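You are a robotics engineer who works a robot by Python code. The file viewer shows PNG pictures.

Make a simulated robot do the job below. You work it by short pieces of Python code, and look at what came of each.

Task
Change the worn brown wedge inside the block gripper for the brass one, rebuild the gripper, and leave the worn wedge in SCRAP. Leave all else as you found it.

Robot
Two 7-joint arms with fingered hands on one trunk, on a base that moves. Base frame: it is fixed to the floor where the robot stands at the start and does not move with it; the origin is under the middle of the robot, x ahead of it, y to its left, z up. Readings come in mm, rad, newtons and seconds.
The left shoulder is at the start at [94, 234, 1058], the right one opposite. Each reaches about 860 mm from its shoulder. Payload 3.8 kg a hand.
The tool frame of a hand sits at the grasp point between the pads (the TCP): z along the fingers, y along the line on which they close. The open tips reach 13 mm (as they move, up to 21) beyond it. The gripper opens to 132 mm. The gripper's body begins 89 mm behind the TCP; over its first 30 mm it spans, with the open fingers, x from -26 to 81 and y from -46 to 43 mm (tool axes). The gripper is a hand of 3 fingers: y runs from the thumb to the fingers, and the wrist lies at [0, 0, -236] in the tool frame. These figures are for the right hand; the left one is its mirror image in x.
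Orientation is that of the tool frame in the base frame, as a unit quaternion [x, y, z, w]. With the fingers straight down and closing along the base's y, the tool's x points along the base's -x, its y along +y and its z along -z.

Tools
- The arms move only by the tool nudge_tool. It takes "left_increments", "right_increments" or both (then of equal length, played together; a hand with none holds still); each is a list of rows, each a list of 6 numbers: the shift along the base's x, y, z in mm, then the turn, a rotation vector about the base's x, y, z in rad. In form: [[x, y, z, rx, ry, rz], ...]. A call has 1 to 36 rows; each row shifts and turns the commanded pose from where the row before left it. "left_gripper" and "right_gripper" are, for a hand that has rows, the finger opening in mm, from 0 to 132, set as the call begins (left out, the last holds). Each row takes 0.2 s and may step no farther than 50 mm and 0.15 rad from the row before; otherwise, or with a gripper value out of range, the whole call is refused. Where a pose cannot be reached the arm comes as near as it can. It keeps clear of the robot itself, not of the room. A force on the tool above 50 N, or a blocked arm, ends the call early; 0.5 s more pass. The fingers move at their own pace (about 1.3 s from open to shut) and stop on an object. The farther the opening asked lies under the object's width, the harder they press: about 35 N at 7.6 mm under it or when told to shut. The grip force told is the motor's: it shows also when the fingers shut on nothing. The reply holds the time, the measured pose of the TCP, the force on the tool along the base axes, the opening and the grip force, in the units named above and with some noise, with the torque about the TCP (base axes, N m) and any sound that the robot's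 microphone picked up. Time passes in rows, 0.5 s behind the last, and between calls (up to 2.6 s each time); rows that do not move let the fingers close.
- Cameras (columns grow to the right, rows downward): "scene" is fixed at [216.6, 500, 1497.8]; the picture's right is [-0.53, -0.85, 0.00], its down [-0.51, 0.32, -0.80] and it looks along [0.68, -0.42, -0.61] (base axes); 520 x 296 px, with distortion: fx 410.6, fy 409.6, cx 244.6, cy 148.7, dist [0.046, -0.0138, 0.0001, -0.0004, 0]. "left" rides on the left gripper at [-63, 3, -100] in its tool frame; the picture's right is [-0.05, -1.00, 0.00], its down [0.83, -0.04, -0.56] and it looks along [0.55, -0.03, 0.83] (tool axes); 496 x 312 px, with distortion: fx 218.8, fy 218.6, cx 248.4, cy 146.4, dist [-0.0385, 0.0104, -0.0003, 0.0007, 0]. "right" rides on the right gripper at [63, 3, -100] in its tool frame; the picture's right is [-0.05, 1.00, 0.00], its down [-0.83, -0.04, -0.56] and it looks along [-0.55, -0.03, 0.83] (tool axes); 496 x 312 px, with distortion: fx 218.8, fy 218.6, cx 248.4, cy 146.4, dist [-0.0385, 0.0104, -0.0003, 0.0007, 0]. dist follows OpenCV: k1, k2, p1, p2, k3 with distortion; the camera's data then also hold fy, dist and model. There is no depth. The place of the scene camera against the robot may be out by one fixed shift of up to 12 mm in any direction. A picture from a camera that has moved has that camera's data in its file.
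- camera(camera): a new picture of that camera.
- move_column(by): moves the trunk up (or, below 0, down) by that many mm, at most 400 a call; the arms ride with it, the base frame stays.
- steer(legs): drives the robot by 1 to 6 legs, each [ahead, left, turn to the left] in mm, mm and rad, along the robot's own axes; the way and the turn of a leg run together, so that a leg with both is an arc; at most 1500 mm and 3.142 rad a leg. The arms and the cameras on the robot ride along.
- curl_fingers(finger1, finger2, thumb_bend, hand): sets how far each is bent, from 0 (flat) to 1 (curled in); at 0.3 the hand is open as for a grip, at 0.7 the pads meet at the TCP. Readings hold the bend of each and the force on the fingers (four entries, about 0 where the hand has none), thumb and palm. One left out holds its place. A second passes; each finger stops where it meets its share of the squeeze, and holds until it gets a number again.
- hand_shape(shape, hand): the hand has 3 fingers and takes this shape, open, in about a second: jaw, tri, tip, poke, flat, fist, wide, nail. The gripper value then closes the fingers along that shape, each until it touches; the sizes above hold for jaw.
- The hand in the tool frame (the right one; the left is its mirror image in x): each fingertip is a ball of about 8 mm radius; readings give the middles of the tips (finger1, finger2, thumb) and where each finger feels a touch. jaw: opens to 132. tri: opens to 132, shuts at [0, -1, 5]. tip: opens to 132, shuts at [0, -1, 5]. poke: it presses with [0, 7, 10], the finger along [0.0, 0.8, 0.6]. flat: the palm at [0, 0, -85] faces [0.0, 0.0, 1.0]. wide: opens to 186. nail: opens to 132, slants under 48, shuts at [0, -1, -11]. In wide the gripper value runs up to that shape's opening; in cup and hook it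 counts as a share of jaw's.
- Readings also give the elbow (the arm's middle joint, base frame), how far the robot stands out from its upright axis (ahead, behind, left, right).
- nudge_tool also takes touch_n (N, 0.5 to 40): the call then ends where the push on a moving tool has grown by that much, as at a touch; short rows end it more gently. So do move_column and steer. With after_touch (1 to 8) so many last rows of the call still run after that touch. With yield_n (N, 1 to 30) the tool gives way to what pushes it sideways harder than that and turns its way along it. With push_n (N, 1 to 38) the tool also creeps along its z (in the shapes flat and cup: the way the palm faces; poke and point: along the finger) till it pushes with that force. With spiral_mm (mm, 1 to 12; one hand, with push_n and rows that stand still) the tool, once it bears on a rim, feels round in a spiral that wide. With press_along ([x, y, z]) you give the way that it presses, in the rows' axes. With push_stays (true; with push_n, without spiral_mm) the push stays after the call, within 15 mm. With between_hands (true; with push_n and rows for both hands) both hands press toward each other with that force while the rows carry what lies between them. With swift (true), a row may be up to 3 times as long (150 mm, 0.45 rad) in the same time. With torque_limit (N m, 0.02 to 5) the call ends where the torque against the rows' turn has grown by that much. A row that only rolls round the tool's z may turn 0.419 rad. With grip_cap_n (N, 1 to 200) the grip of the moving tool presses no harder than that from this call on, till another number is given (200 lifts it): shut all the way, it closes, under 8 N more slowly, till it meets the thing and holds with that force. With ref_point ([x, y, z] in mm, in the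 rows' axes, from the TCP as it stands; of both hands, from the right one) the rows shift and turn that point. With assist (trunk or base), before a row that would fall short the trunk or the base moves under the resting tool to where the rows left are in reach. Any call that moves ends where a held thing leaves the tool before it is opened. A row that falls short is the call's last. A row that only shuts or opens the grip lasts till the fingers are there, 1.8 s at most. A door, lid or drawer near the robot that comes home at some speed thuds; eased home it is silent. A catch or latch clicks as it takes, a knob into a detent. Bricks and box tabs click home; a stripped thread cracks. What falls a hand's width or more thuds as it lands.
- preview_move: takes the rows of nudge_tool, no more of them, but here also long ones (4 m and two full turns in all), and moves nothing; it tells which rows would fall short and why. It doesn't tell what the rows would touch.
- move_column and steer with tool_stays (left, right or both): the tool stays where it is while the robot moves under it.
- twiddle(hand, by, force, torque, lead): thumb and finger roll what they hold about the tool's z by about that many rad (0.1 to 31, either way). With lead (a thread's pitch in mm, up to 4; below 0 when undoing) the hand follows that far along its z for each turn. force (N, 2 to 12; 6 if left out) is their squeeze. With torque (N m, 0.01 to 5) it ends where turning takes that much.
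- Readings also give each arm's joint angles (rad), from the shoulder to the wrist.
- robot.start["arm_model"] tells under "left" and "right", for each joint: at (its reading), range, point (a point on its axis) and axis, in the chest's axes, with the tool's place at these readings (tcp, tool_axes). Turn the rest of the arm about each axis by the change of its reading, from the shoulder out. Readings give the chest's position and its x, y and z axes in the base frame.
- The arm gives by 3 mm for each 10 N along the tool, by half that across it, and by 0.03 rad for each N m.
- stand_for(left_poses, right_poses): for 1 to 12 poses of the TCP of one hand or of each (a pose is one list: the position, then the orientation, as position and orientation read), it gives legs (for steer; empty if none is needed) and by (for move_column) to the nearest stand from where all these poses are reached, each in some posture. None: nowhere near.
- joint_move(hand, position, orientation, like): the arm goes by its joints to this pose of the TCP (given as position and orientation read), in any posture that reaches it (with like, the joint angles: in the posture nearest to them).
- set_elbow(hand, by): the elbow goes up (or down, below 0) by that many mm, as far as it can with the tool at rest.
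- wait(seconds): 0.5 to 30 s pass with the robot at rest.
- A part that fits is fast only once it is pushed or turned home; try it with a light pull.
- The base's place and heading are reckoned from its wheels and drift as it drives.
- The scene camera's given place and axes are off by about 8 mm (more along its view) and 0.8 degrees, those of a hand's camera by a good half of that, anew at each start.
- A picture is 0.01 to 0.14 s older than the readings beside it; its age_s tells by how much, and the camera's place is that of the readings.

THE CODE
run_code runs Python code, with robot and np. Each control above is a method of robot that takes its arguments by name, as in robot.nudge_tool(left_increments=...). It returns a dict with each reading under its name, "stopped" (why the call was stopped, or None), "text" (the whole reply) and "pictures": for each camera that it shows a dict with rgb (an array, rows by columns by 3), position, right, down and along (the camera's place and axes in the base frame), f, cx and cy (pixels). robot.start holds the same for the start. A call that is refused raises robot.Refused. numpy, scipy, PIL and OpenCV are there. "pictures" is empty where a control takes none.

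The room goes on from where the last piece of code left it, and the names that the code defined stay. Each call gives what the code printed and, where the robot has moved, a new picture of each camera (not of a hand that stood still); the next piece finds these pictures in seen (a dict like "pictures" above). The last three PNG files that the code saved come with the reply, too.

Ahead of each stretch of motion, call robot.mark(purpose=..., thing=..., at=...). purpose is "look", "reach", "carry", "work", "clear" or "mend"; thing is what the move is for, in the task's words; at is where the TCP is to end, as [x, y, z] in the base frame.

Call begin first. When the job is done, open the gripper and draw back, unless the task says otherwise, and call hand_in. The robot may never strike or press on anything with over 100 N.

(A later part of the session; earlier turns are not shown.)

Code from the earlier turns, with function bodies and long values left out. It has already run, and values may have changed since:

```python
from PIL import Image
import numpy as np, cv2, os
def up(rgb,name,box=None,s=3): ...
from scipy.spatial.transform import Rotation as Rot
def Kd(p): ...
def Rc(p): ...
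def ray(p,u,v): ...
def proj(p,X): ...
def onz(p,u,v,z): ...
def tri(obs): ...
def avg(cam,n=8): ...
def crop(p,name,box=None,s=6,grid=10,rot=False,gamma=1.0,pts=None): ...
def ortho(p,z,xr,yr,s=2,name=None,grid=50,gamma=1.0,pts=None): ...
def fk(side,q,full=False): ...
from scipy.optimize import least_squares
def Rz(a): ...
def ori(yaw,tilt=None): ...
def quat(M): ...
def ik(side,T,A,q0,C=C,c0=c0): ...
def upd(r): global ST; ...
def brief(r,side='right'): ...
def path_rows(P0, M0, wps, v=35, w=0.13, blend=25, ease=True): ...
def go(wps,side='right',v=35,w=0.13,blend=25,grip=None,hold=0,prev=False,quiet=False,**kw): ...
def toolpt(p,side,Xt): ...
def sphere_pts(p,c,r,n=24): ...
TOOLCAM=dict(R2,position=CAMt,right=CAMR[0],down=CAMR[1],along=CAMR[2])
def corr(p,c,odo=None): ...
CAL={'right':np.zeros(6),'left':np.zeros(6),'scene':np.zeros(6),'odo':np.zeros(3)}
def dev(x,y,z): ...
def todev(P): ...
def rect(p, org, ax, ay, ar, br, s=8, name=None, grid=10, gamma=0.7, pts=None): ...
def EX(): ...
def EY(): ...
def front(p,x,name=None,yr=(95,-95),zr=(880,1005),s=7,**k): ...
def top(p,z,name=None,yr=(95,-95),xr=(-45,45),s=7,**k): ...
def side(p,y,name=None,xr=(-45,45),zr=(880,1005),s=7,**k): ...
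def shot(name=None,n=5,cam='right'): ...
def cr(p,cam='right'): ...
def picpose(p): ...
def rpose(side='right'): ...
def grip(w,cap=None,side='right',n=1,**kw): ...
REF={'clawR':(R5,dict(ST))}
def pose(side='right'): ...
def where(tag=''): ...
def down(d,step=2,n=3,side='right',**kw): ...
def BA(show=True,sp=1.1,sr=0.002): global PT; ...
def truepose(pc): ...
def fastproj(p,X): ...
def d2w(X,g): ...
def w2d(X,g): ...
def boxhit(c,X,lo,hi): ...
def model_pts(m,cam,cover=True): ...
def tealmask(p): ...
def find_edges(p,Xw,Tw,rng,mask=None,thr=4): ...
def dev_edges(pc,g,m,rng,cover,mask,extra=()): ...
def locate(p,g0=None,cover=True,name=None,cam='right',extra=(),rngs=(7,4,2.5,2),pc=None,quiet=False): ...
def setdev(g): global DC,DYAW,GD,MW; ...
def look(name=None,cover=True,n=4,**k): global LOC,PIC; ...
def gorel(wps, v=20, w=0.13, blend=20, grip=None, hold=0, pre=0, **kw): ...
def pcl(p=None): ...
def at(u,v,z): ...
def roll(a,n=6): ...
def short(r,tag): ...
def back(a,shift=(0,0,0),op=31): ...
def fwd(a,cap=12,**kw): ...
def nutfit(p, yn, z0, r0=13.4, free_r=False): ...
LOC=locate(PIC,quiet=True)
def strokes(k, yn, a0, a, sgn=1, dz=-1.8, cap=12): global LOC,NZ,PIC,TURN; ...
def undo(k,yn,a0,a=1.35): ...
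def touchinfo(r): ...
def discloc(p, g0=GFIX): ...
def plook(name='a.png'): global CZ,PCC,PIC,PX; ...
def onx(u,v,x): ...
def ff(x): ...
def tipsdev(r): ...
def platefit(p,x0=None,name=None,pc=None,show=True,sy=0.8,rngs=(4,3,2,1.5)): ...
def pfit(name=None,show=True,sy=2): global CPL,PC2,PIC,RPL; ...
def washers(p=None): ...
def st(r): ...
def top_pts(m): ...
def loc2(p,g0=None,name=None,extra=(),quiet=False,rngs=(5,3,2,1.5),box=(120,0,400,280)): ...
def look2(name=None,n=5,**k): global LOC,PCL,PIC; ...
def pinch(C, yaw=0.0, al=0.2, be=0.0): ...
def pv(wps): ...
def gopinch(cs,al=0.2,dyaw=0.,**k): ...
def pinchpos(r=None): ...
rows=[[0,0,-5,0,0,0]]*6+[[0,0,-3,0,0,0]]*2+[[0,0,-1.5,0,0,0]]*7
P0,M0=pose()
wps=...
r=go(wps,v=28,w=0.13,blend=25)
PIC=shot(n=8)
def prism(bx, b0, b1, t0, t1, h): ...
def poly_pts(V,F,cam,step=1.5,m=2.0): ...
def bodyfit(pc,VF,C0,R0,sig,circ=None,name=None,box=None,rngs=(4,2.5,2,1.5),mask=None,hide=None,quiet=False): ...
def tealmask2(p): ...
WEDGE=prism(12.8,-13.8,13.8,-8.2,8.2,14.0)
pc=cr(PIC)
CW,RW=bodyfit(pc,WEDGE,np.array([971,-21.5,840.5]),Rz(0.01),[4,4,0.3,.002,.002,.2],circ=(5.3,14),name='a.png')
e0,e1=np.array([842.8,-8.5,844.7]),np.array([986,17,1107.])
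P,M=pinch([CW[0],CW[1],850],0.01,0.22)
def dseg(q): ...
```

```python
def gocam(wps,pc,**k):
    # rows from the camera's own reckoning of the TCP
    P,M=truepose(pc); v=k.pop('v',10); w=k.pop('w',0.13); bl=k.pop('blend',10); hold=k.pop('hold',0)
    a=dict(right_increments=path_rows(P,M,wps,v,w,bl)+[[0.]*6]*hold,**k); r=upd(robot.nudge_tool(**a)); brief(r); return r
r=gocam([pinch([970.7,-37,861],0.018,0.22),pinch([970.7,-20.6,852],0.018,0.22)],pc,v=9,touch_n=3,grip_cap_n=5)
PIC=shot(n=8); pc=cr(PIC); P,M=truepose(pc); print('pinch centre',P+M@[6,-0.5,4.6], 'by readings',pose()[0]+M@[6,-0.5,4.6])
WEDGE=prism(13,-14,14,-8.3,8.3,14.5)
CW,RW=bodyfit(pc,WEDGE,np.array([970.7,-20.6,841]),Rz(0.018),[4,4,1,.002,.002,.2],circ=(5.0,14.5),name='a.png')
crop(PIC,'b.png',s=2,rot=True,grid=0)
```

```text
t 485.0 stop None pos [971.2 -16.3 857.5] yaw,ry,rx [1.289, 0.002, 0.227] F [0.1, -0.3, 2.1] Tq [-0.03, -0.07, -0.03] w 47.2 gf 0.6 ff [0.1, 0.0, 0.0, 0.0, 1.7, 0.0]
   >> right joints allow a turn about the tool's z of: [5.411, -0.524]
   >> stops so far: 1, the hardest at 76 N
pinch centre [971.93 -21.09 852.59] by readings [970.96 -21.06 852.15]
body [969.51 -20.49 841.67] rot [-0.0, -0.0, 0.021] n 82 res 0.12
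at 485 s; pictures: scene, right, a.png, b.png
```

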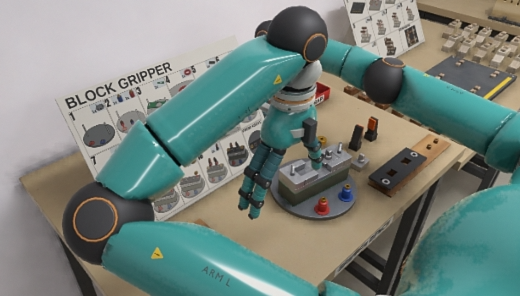

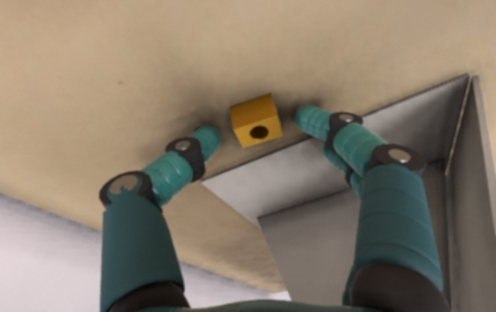

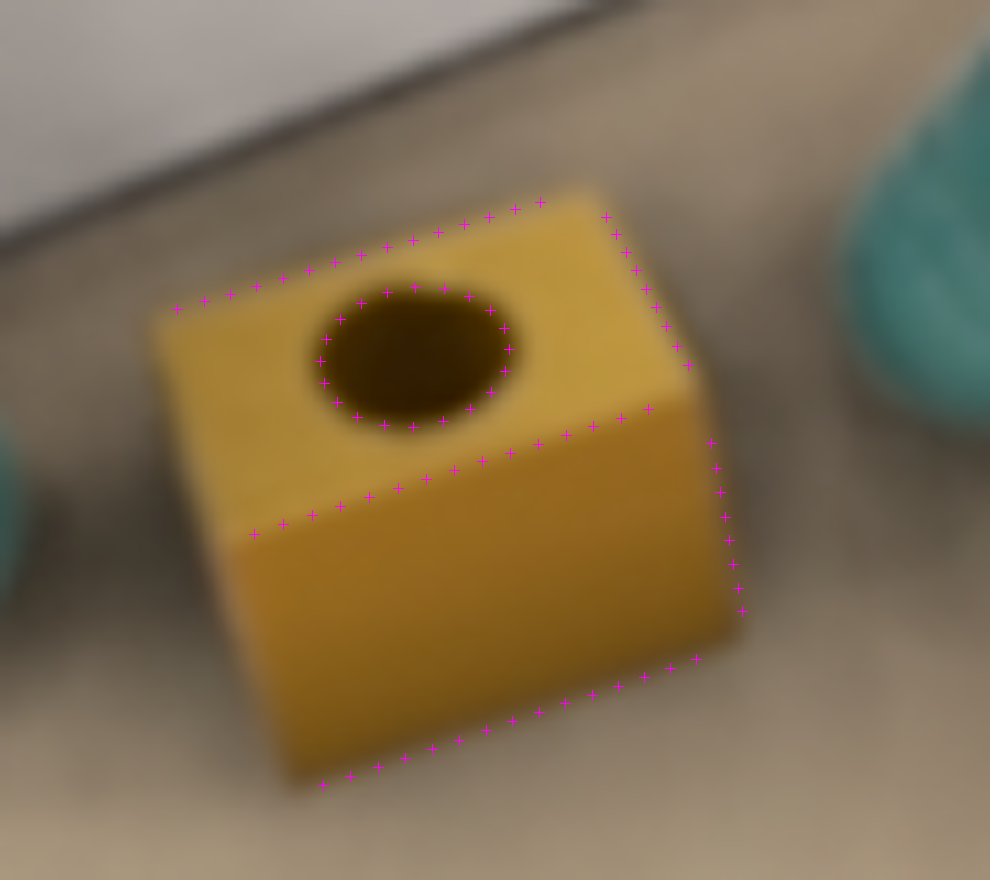

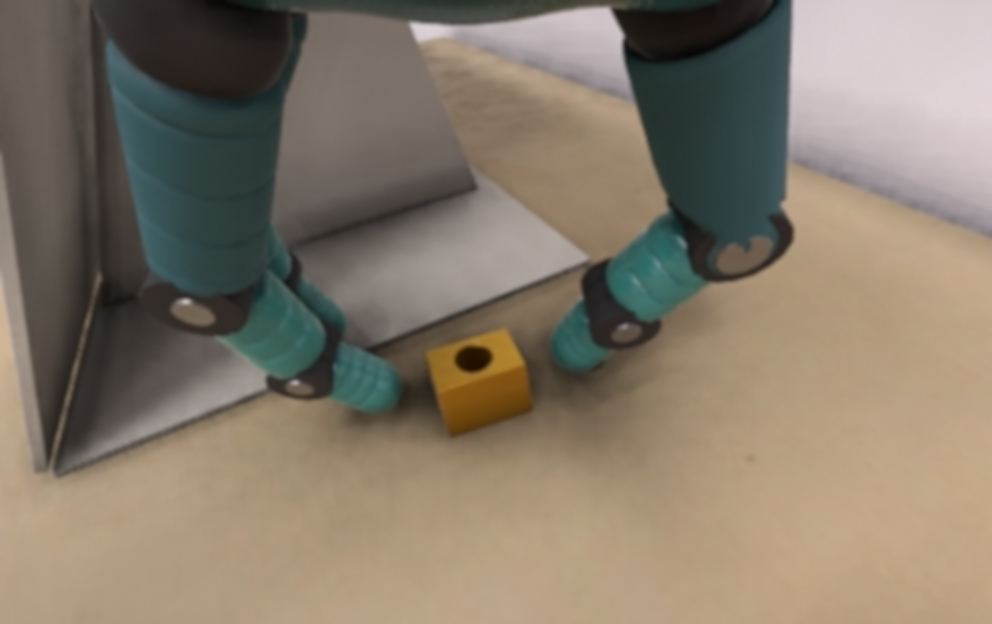

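```python
REF['brass_bench']=(PIC,M.T@(CW-P),M.T@RW)
r=upd(robot.nudge_tool(right_increments=[[-0.4,0.4,0.7,0,0,0]])); brief(r)
r=upd(robot.curl_fingers(finger1=0.7,thumb_bend=0.67,hand='right')); brief(r); print(r['right_fingertips'],r['right_bend'],r.get('right_touch'))
def inhand(name='a.png',sig=[3,3,1.5,.15,.15,.15]):
    global PIC,WT,WR
    PIC=shot(n=8); pc=cr(PIC); P,M=truepose(pc)
    C,R=bodyfit(pc,WEDGE,P+M@WT,M@WR,sig,circ=(5.0,14.5),name=name); WT=M.T@(C-P); WR=M.T@R; print('   in tool',WT)
    return pc,C,R
WT,WR=REF['brass_bench'][1].copy(),REF['brass_bench'][2].copy(); print(WT)
_=inhand()
```

```text
t 485.7 stop None pos [970.1 -15.9 858.1] yaw,ry,rx [1.29, -0.003, 0.226] F [-0.7, -0.3, 3.3] Tq [-0.05, -0.11, -0.06] w 48.0 gf 1.3 ff [0.0, 0.0, 0.1, 0.1, 2.8, 0.0]
   >> right joints allow a turn about the tool's z of: [5.411, -0.524]
   >> stops so far: 1, the hardest at 76 N
t 487.0 stop None pos [969.4 -15.7 858.2] yaw,ry,rx [1.289, 0.001, 0.225] F [-0.6, -0.5, 5.2] Tq [-0.02, 0.17, 0.0] w 41.5 gf 2.2 ff [4.9, 0.0, 0.0, 0.1, 0.1, 0.0]
   >> stops so far: 1, the hardest at 76 N
[[11.9, 25.7, 8.0], [-11.9, 51.1, 5.9], [0.3, -28.8, 5.4]] [0.59, 0.44, 0.59] [[15.2, 26.1, 16.5], None, None]
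[ 8.44  1.27 15.39]
body [968.63 -21.31 841.53] rot [0.001, -0.008, 0.014] n 82 res 0.14
   in tool [ 8.53 -0.6  16.32]
at 487 s; pictures: scene, right, a.png
```

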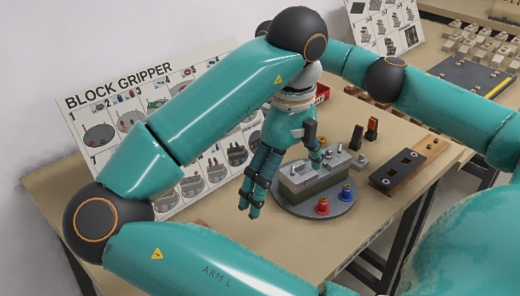

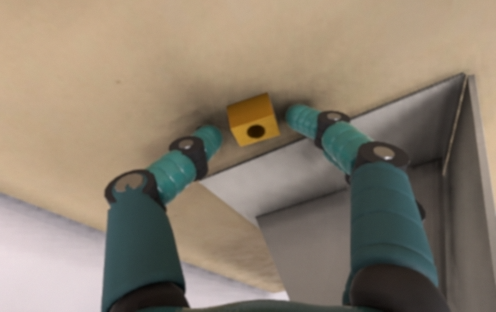

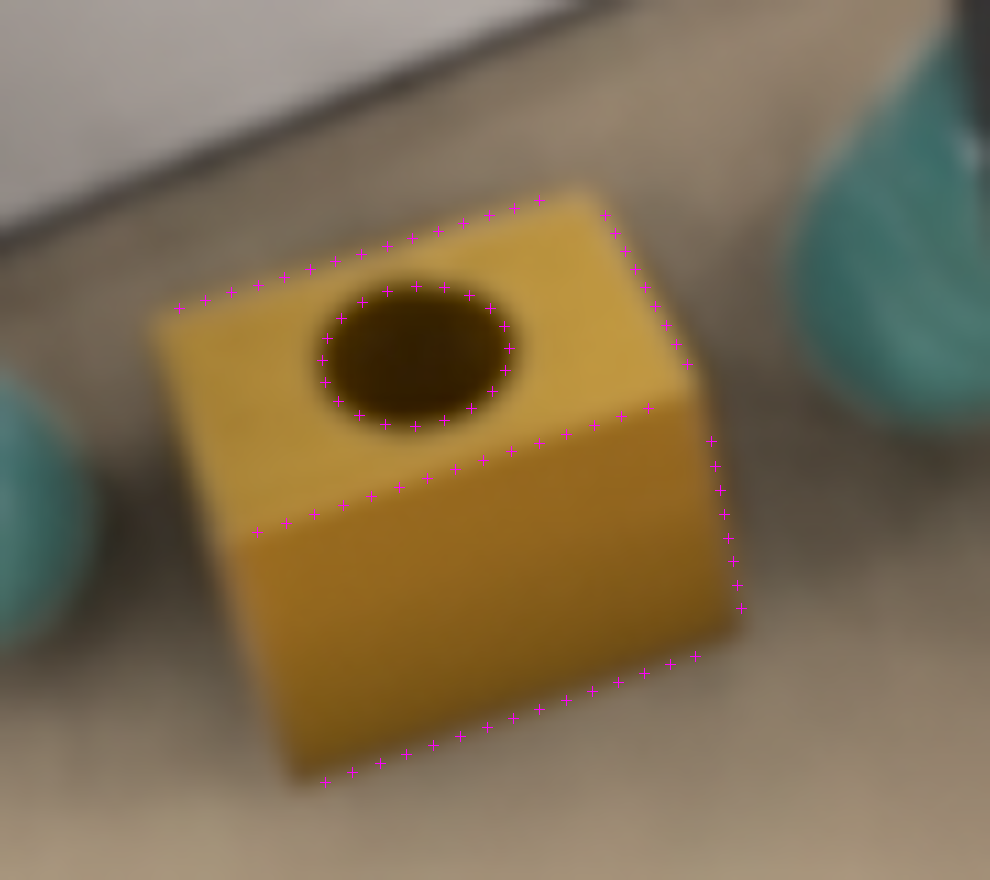

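```python
r=upd(robot.nudge_tool(right_increments=[[0.5,0,1.0,0,0,0],[0.3,0,1.0,0,0,0]]+[[0]*6]*5)); brief(r); print(r['right_fingertips'],r['right_bend'],r.get('right_touch'))
_=inhand()
```

```text
t 488.5 stop None pos [969.7 -15.8 858.9] yaw,ry,rx [1.289, 0.002, 0.227] F [0.2, -0.4, 3.7] Tq [0.0, 0.1, 0.03] w 39.3 gf 2.0 ff [3.5, 0.1, 0.1, 0.0, 0.1, 0.1]
   >> right joints allow a turn about the tool's z of: [5.411, -0.524]
   >> stops so far: 1, the hardest at 76 N
[[10.9, 25.4, 8.4], [-11.9, 51.1, 5.9], [-0.4, -29.5, 6.3]] [0.59, 0.44, 0.6] [[16.3, 24.8, 18.7], None, None]
body [970.09 -21.11 839.9 ] rot [0.003, -0.005, 0.017] n 82 res 0.14
   in tool [ 9.12 -0.13 16.96]
at 489 s; pictures: scene, a.png
```

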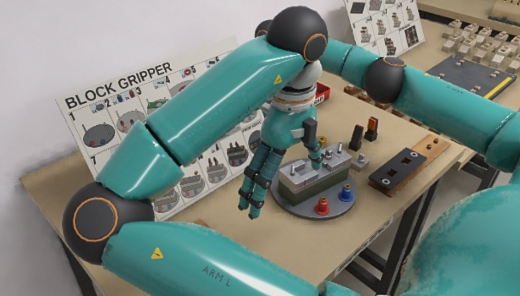

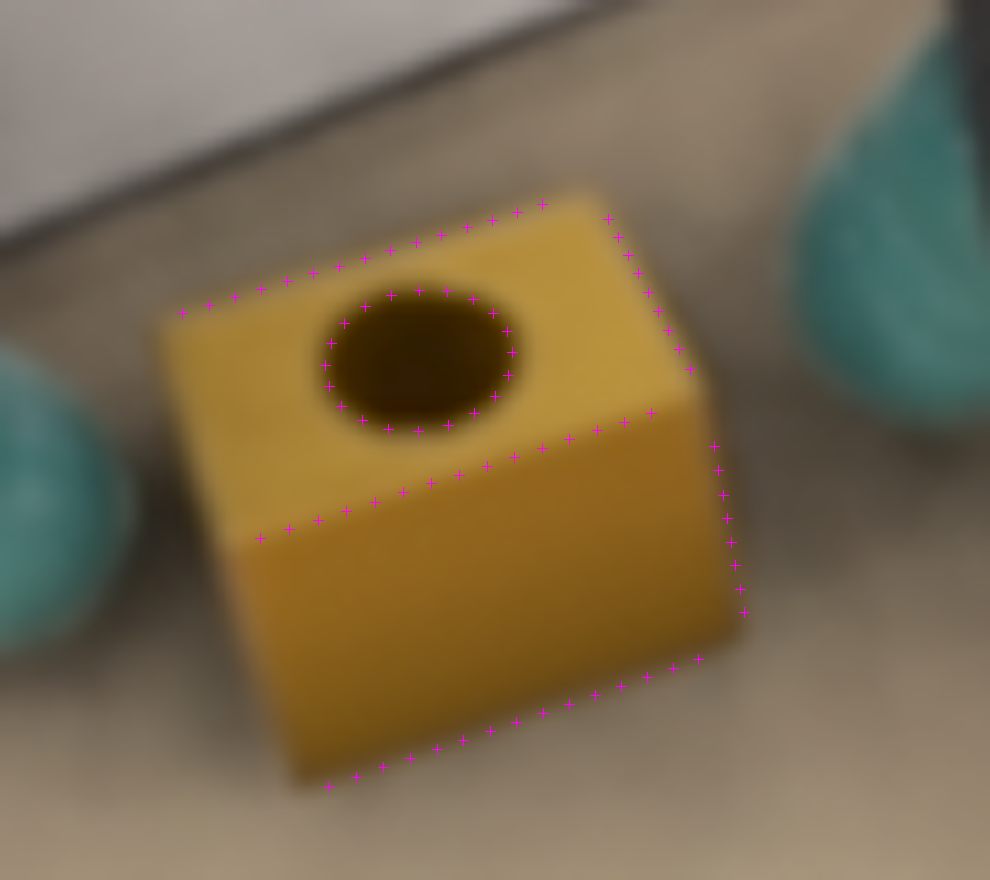

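```python
r=upd(robot.nudge_tool(right_increments=[[0,0,0,0,0,0]]*2+[[-0.4,0,-0.5,0,0,0]]+[[0]*6]*2,right_gripper=36,grip_cap_n=8)); brief(r); print(r['right_shape'],r['right_fingertips'],r['right_bend'],r.get('right_touch'))
pc,C,R=inhand(); P,M=truepose(pc); print('tips from wedge base',[(R.T@(P+M@np.array(t)-C)).round(1).tolist() for t in r['right_fingertips']])
```

```text
t 490.3 stop None pos [970.1 -15.4 857.9] yaw,ry,rx [1.289, -0.001, 0.226] F [0.2, -0.7, 0.5] Tq [0.01, 0.0, -0.01] w 37.3 gf 0.2 ff [0.1, 0.0, 0.1, 0.1, 0.1, 0.0]
   >> right joints allow a turn about the tool's z of: [5.411, -0.524]
   >> stops so far: 1, the hardest at 76 N
jaw [[12.4, 26.8, 5.0], [-12.3, 26.7, 4.9], [0.3, -27.6, 4.2]] [0.59, 0.59, 0.58] None
body [969.34 -21.84 841.7 ] rot [0.005, -0.001, 0.02] n 82 res 0.12
   in tool [ 9.17  0.4  15.29]
tips from wedge base [[-26.2, 2.4, 11.1], [-18.8, 25.4, 16.3], [29.4, -2.2, 10.9]]
at 490 s; pictures: scene, a.png
```

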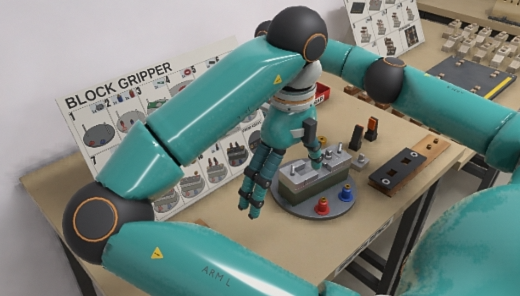

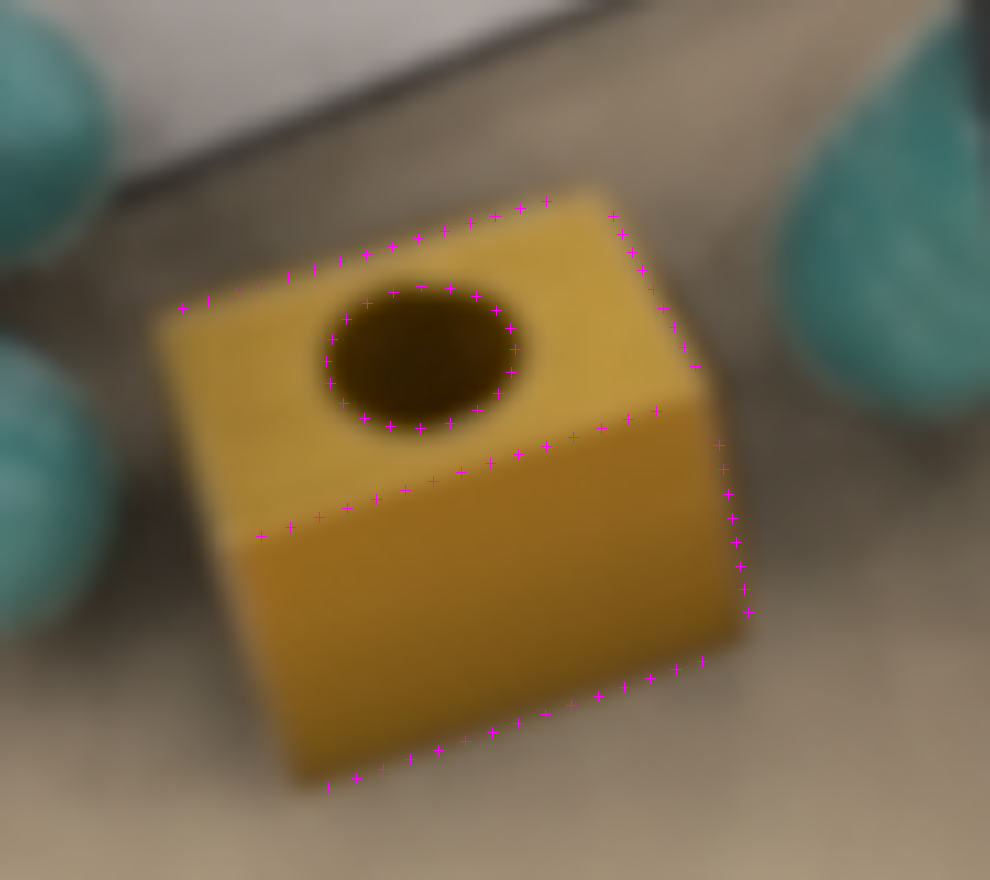

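```python
r=upd(robot.nudge_tool(right_increments=[[-0.8,0,0,0,0,0]]+[[0]*6]*6,right_gripper=0,grip_cap_n=8)); brief(r); print(r['right_shape'],r['right_fingertips'],r['right_bend'],r.get('right_touch'))
pc,C,R=inhand(); P,M=truepose(pc); print('tips from wedge base',[(R.T@(P+M@np.array(t)-C)).round(1).tolist() for t in r['right_fingertips']])
```

```text
t 492.6 stop None pos [968.6 -15.3 856.9] yaw,ry,rx [1.289, -0.001, 0.226] F [-0.8, -0.1, -0.3] Tq [-0.01, 0.03, -0.05] w 14.6 gf 8.0 ff [5.7, 0.0, 0.0, 0.1, 5.7, 0.0]
   >> right joints allow a turn about the tool's z of: [5.411, -0.524]
   >> stops so far: 1, the hardest at 76 N
jaw [[11.6, 19.1, 5.8], [-11.6, 2.6, 2.8], [-0.3, -17.7, 4.8]] [0.63, 0.73, 0.64] [[9.7, 14.0, 5.4], None, [1.1, -10.6, 3.5]]
body [968.39 -19.37 841.21] rot [0.012, -0.044, 0.043] n 68 res 0.12
   in tool [ 7.92  0.36 15.34]
tips from wedge base [[-18.6, 0.4, 10.6], [4.7, 16.1, 16.2], [20.1, -0.3, 10.0]]
at 493 s; pictures: scene, right, a.png
```

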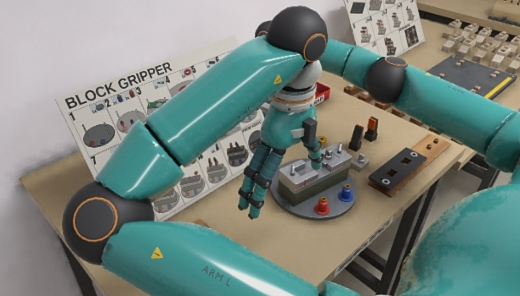

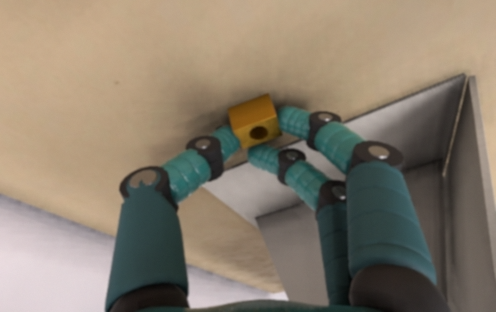

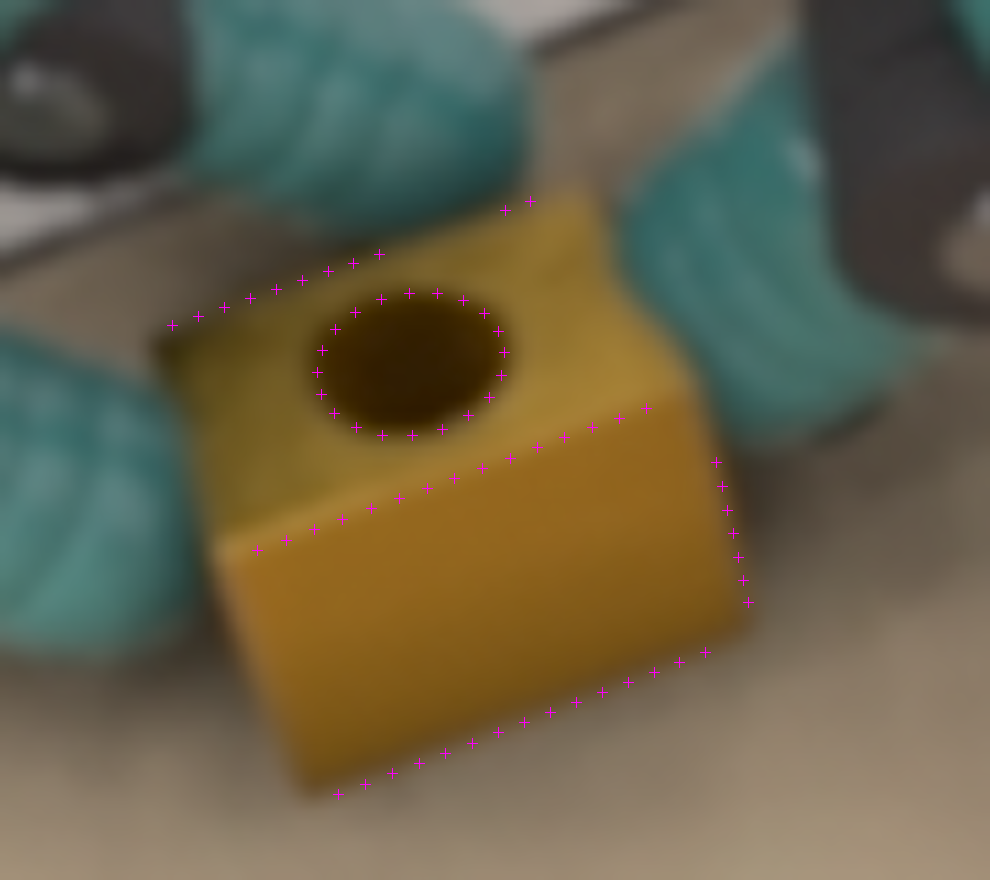

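```python
robot.mark(purpose='carry',thing='brass wedge',at=[697,1,920])
P0,M0=pose(); setdev([695.6,-3.4,0,0.02])
wps=[(P0+[0,-2,9],None),(P0+[0,-30,22],None),pinch([965,-80,905],0.02,0.226),pinch([850,-110,962],0.02,0.226),pinch([760,-45,968],0.02,0.226),pinch(dev(0,3,962),0.0,0.226),pinch(dev(0,3.5,940),0.0,0.226)]
go(wps,v=28,blend=25,prev=True)
r=go(wps,v=28,blend=25); print(r['right_fingertips'],r.get('right_touch'))
def wlook(name='a.png',name2='b.png'):
    global PIC,WT,WR,LOC,PCL,WD,WRD
    PIC=shot(n=8); pc=cr(PIC); P,M=truepose(pc)
    C,R=bodyfit(pc,WEDGE,P+M@WT,M@WR,[3,3,1.5,.1,.1,.1],circ=(5.0,14.5),name=name,quiet=True); WT=M.T@(C-P); WR=M.T@R
    c=todev(C); g,P,M=loc2(PIC,name=name2,extra=[(c+[-15,-15,0],c+[15,15,16])],box=(150,20,370,240)); LOC=(g,P,M); setdev(g); PCL=pcl()
    WD=w2d(C,g); WRD=Rot.from_matrix(Rz(-g[3])@R).as_rotvec(); print('   wedge base in device',WD,'rot',np.round(WRD,3).tolist(),'in tool',WT)
wlook()
```

```text
17 every row is in reach
right fingertips at the last pose, as now bent (base frame): [[675.0, 0.0, 939.0], [698.0, 17.0, 946.0], [713.0, 0.0, 941.0]]
t 496.4 stop None pos [697.3   3.9 946.3] yaw,ry,rx [1.268, 0.002, 0.222] F [0.3, 0.8, -0.8] Tq [-0.01, 0.02, 0.0] w 14.6 gf 8.1 ff [6.0, 0.0, 0.0, 0.0, 6.1, 0.0]
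   >> right joints allow a turn about the tool's z of: [4.712, -1.745]
   >> stops so far: 1, the hardest at 76 N
[[11.8, 18.8, 4.7], [-11.6, 2.6, 2.8], [-0.3, -17.7, 4.8]] [[11.0, 14.6, 5.1], None, [1.9, -10.4, 3.9]]
device [694.917, -2.378, -0.302, 0.028] n [35, 14, 0] med res 0.14 | TCP in device [  5.5    5.41 947.77] rot [0.222, 0.038, -0.33]
   wedge base in device [  3.45   2.96 929.6 ] rot [0.023, -0.052, -0.023] in tool [ 6.78 -0.06 17.16]
at 496 s; pictures: scene, right, a.png, b.png
```

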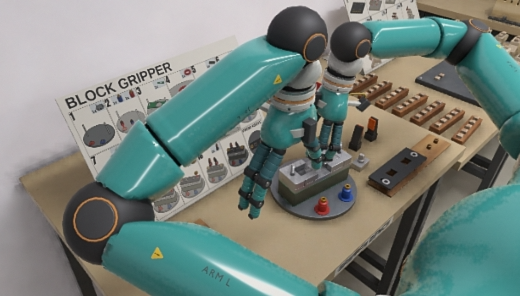

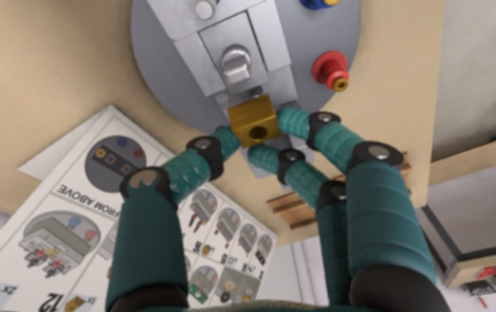

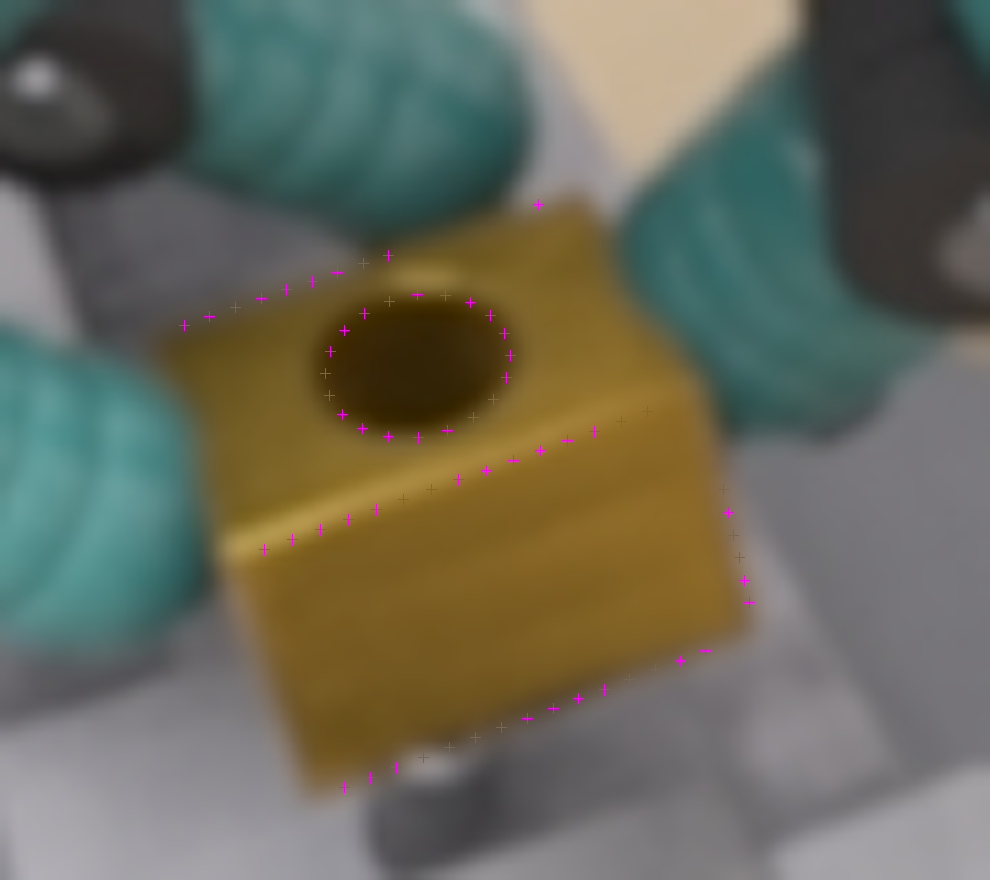

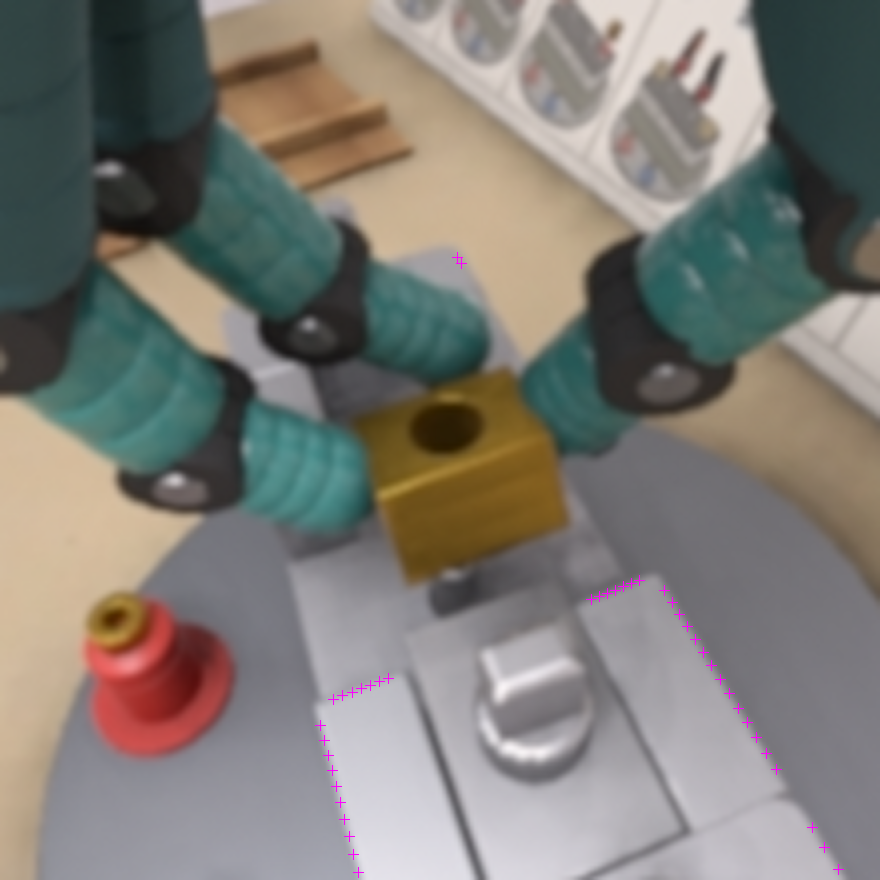

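```python
WT0=np.array([7.92,0.36,15.34]); CAMT=np.array(corr(TOOLCAM,CAL['right'])['position'])
def wlook(name='a.png',name2='b.png'):
    global PIC,WT,WR,LOC,PCL,WD,WRD
    PIC=shot(n=8); pc=cr(PIC); P,M=truepose(pc)
    C,R=bodyfit(pc,WEDGE,P+M@WT,M@WR,[3,3,1.5,.05,.05,.05],circ=(5.0,14.5),name=name,quiet=True); WT=M.T@(C-P); WR=M.T@R
    d=WT-CAMT; WT=CAMT+d*np.linalg.norm(WT0-CAMT)/np.linalg.norm(d); C=P+M@WT
    c=todev(C); g,P,M=loc2(PIC,g0=[695.4,-3.2,0,0.02],name=name2,extra=[(c+[-15,-15,0],c+[15,15,16])],box=(150,20,370,240)); LOC=(g,P,M); setdev(g); PCL=pcl()
    WD=w2d(C,g); WRD=Rot.from_matrix(Rz(-g[3])@R).as_rotvec(); print('   wedge base in device',WD,'rot',np.round(WRD,3).tolist(),'in tool',WT)
def wmove(ts,rot=None,**k):
    # move the held part's base point to device points ts
    g,P,M=LOC; M1=M if rot is None else Rot.from_rotvec(Rz(g[3])@np.array(rot)).as_matrix()@M
    return gorel([(w2d(d2w(np.array(t,float),g)-M1@WT,g),M1) for t in ts],**k)
wlook(None,None)
top(PCL,918.3,'c.png',yr=(30,-60),xr=(-30,30),s=11,gamma=1.0,grid=5)
r=wmove([(0,3.0,922)],rot=(-0.01,0.03,0.016),v=4)
wlook()
```

```text
device [694.907, -2.383, -0.317, 0.028] n [35, 14, 0] med res 0.14 | TCP in device [  5.51   5.41 947.79] rot [0.222, 0.038, -0.33]
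   wedge base in device [  3.18   1.65 931.27] rot [0.022, -0.055, -0.026] in tool [ 7.73 -0.1  15.25]
t 497.6 stop None pos [694.5   5.1 935.3] yaw,ry,rx [1.274, 0.035, 0.209] F [1.0, -0.1, -0.4] Tq [0.02, 0.02, 0.0] w 14.6 gf 8.2 ff [6.1, 0.0, 0.1, 0.1, 6.1, 0.1]
   >> right joints allow a turn about the tool's z of: [4.712, -1.745]
   >> stops so far: 1, the hardest at 76 N
device [694.949, -2.931, 0.253, 0.021] n [48, 14, 5] med res 0.24 | TCP in device [  1.19   7.03 936.77] rot [0.202, 0.066, -0.314]
   wedge base in device [ -4.66   1.91 919.21] rot [-0.074, 0.172, 0.17] in tool [ 9.91  2.39 16.28]
at 498 s; pictures: scene, right, c.png, a.png, b.png
```

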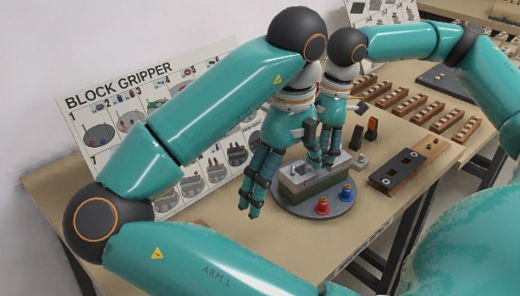

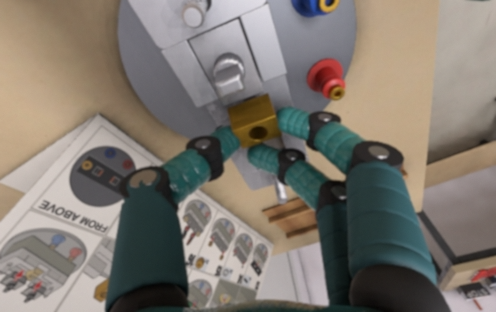

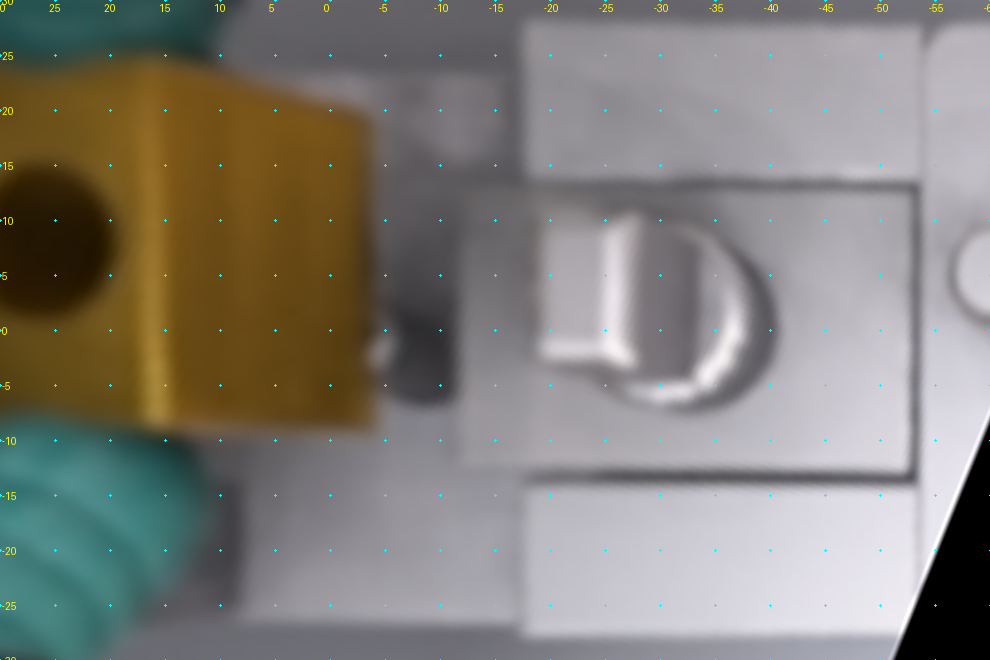

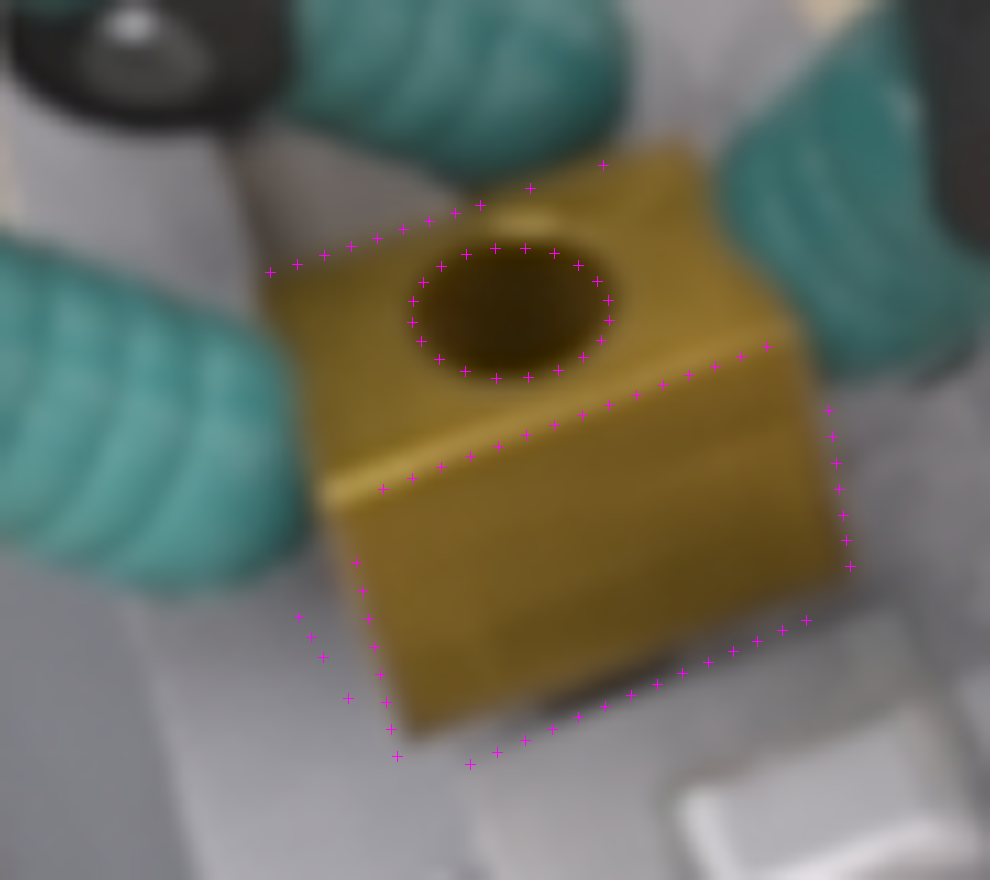

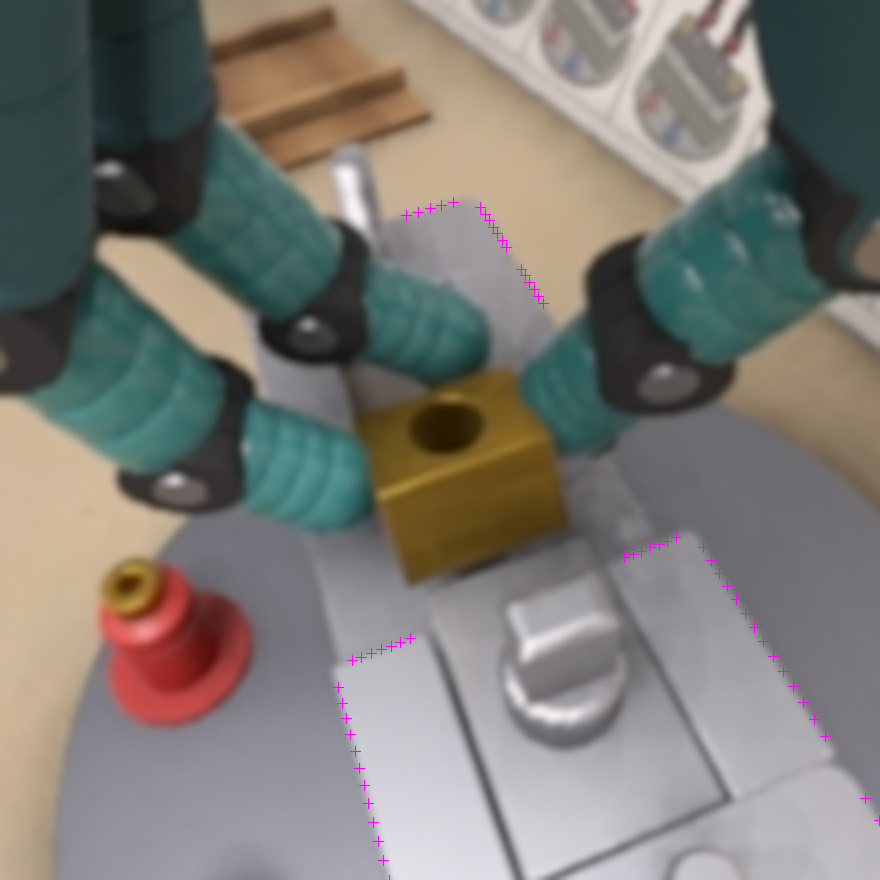

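```python
WT=np.array([7.73,-0.1,15.25])
def wlook2(name='a.png',z=None):
    global PIC,LOC,PCL,WD
    PIC=shot(n=8); pc=cr(PIC); P,M=truepose(pc); C=P+M@WT; c=todev(C)
    g,P,M=loc2(PIC,g0=[695.4,-3.2,0,0.02],extra=[(c+[-15,-15,0],c+[15,15,16])]); LOC=(g,P,M); setdev(g); PCL=pcl()
    WD=w2d(C,g); print('   wedge base in device',WD)
    a=top(PCL,918.3,yr=(25,-40),xr=(-30,30),s=11,gamma=0.9,grid=5); b=top(PCL,WD[2],yr=(25,-40),xr=(-30,30),s=11,gamma=0.9,grid=5,pts=[(WD[1]-14,WD[0]-13),(WD[1]-14,WD[0]+13)])
    I=Image.new('RGB',(a.size[0]*2,a.size[1])); I.paste(a,(0,0)); I.paste(b,(a.size[0],0)); I.save(name)
wlook2()
```

```text
device [694.945, -2.932, 0.25, 0.022] n [48, 14, 5] med res 0.23 | TCP in device [  1.19   7.03 936.78] rot [0.202, 0.066, -0.314]
   wedge base in device [ -1.58   2.98 920.4 ]
at 498 s; pictures: a.png
```

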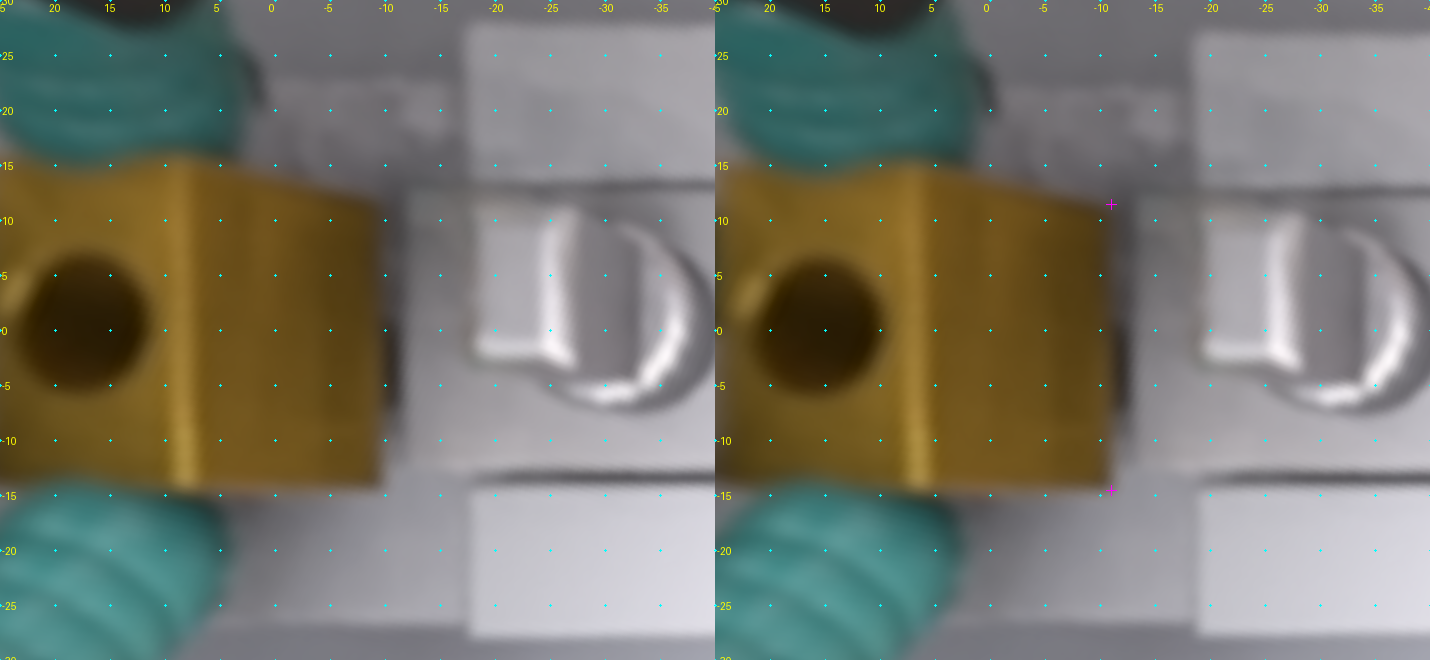

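```python
r=wmove([(0,3.2,919.3),(0,3.0,916.3)],v=1.2,blend=1,touch_n=2.5); print(r['right_fingertips'],r.get('right_touch'))
wlook2()
```

```text
t 499.1 stop None pos [695.1   4.9 933. ] yaw,ry,rx [1.275, 0.03, 0.212] F [0.0, -0.4, -0.8] Tq [0.04, 0.0, 0.03] w 14.6 gf 8.0 ff [6.2, 0.0, 0.0, 0.0, 6.1, 0.1]
   >> right joints allow a turn about the tool's z of: [4.538, -1.571]
   >> stops so far: 1, the hardest at 76 N
[[11.8, 18.8, 4.7], [-11.6, 2.6, 2.8], [-0.3, -17.7, 4.8]] [[10.0, 13.9, 4.7], None, [2.0, -11.0, 4.0]]
device [694.439, -2.609, -1.429, 0.02] n [47, 14, 6] med res 0.26 | TCP in device [  3.25   7.04 934.43] rot [0.204, 0.066, -0.313]
   wedge base in device [  0.49   3.01 918.04]
at 499 s; pictures: scene, a.png
```

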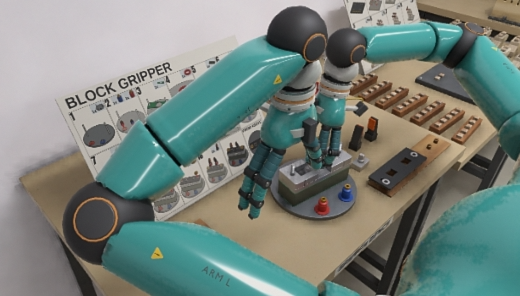

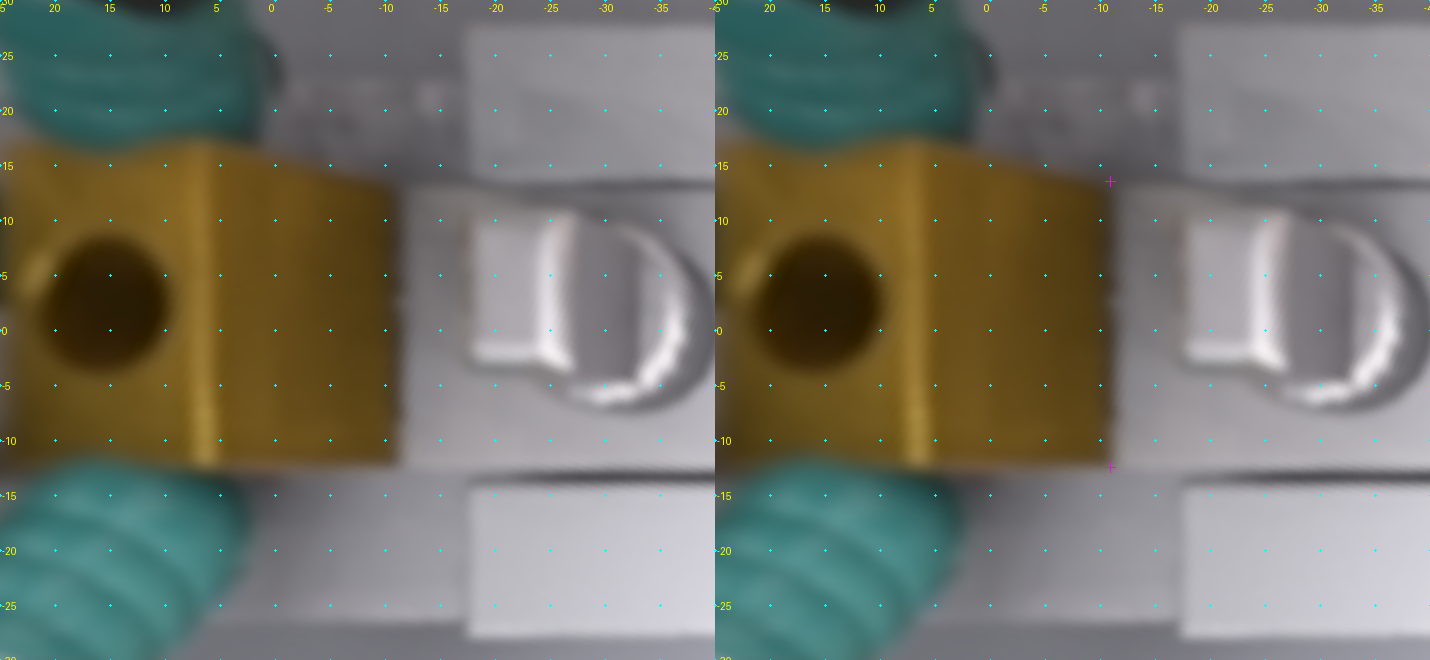

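```python
r=wmove([(0.2,2.5,916.5),(0.2,1.1,914.8),(0.1,0.3,912.5),(0.1,0.1,911)],v=1.0,blend=1,touch_n=3); print(r['right_fingertips'],r.get('right_touch'))
wlook2(); crop(PIC,'b.png',(215,80,305,170),s=10,rot=True,gamma=0.7,grid=0)
```

```text
t 501.3 stop None pos [694.    4.1 926.7] yaw,ry,rx [1.275, 0.03, 0.212] F [0.5, 0.2, -0.6] Tq [-0.02, 0.04, 0.02] w 14.6 gf 7.8 ff [6.0, 0.0, 0.0, 0.0, 6.2, 0.1]
   >> right joints allow a turn about the tool's z of: [4.712, -1.571]
   >> stops so far: 1, the hardest at 76 N
[[11.8, 18.8, 4.7], [-11.6, 2.6, 2.8], [-0.4, -18.4, 3.5]] [[10.8, 13.8, 5.5], None, [1.8, -11.0, 3.4]]
device [694.804, -2.811, -0.935, 0.019] n [53, 14, 5] med res 0.21 | TCP in device [  2.39   5.93 926.9 ] rot [0.205, 0.067, -0.313]
   wedge base in device [ -0.38   1.92 910.51]
at 501 s; pictures: scene, right, a.png, b.png
```

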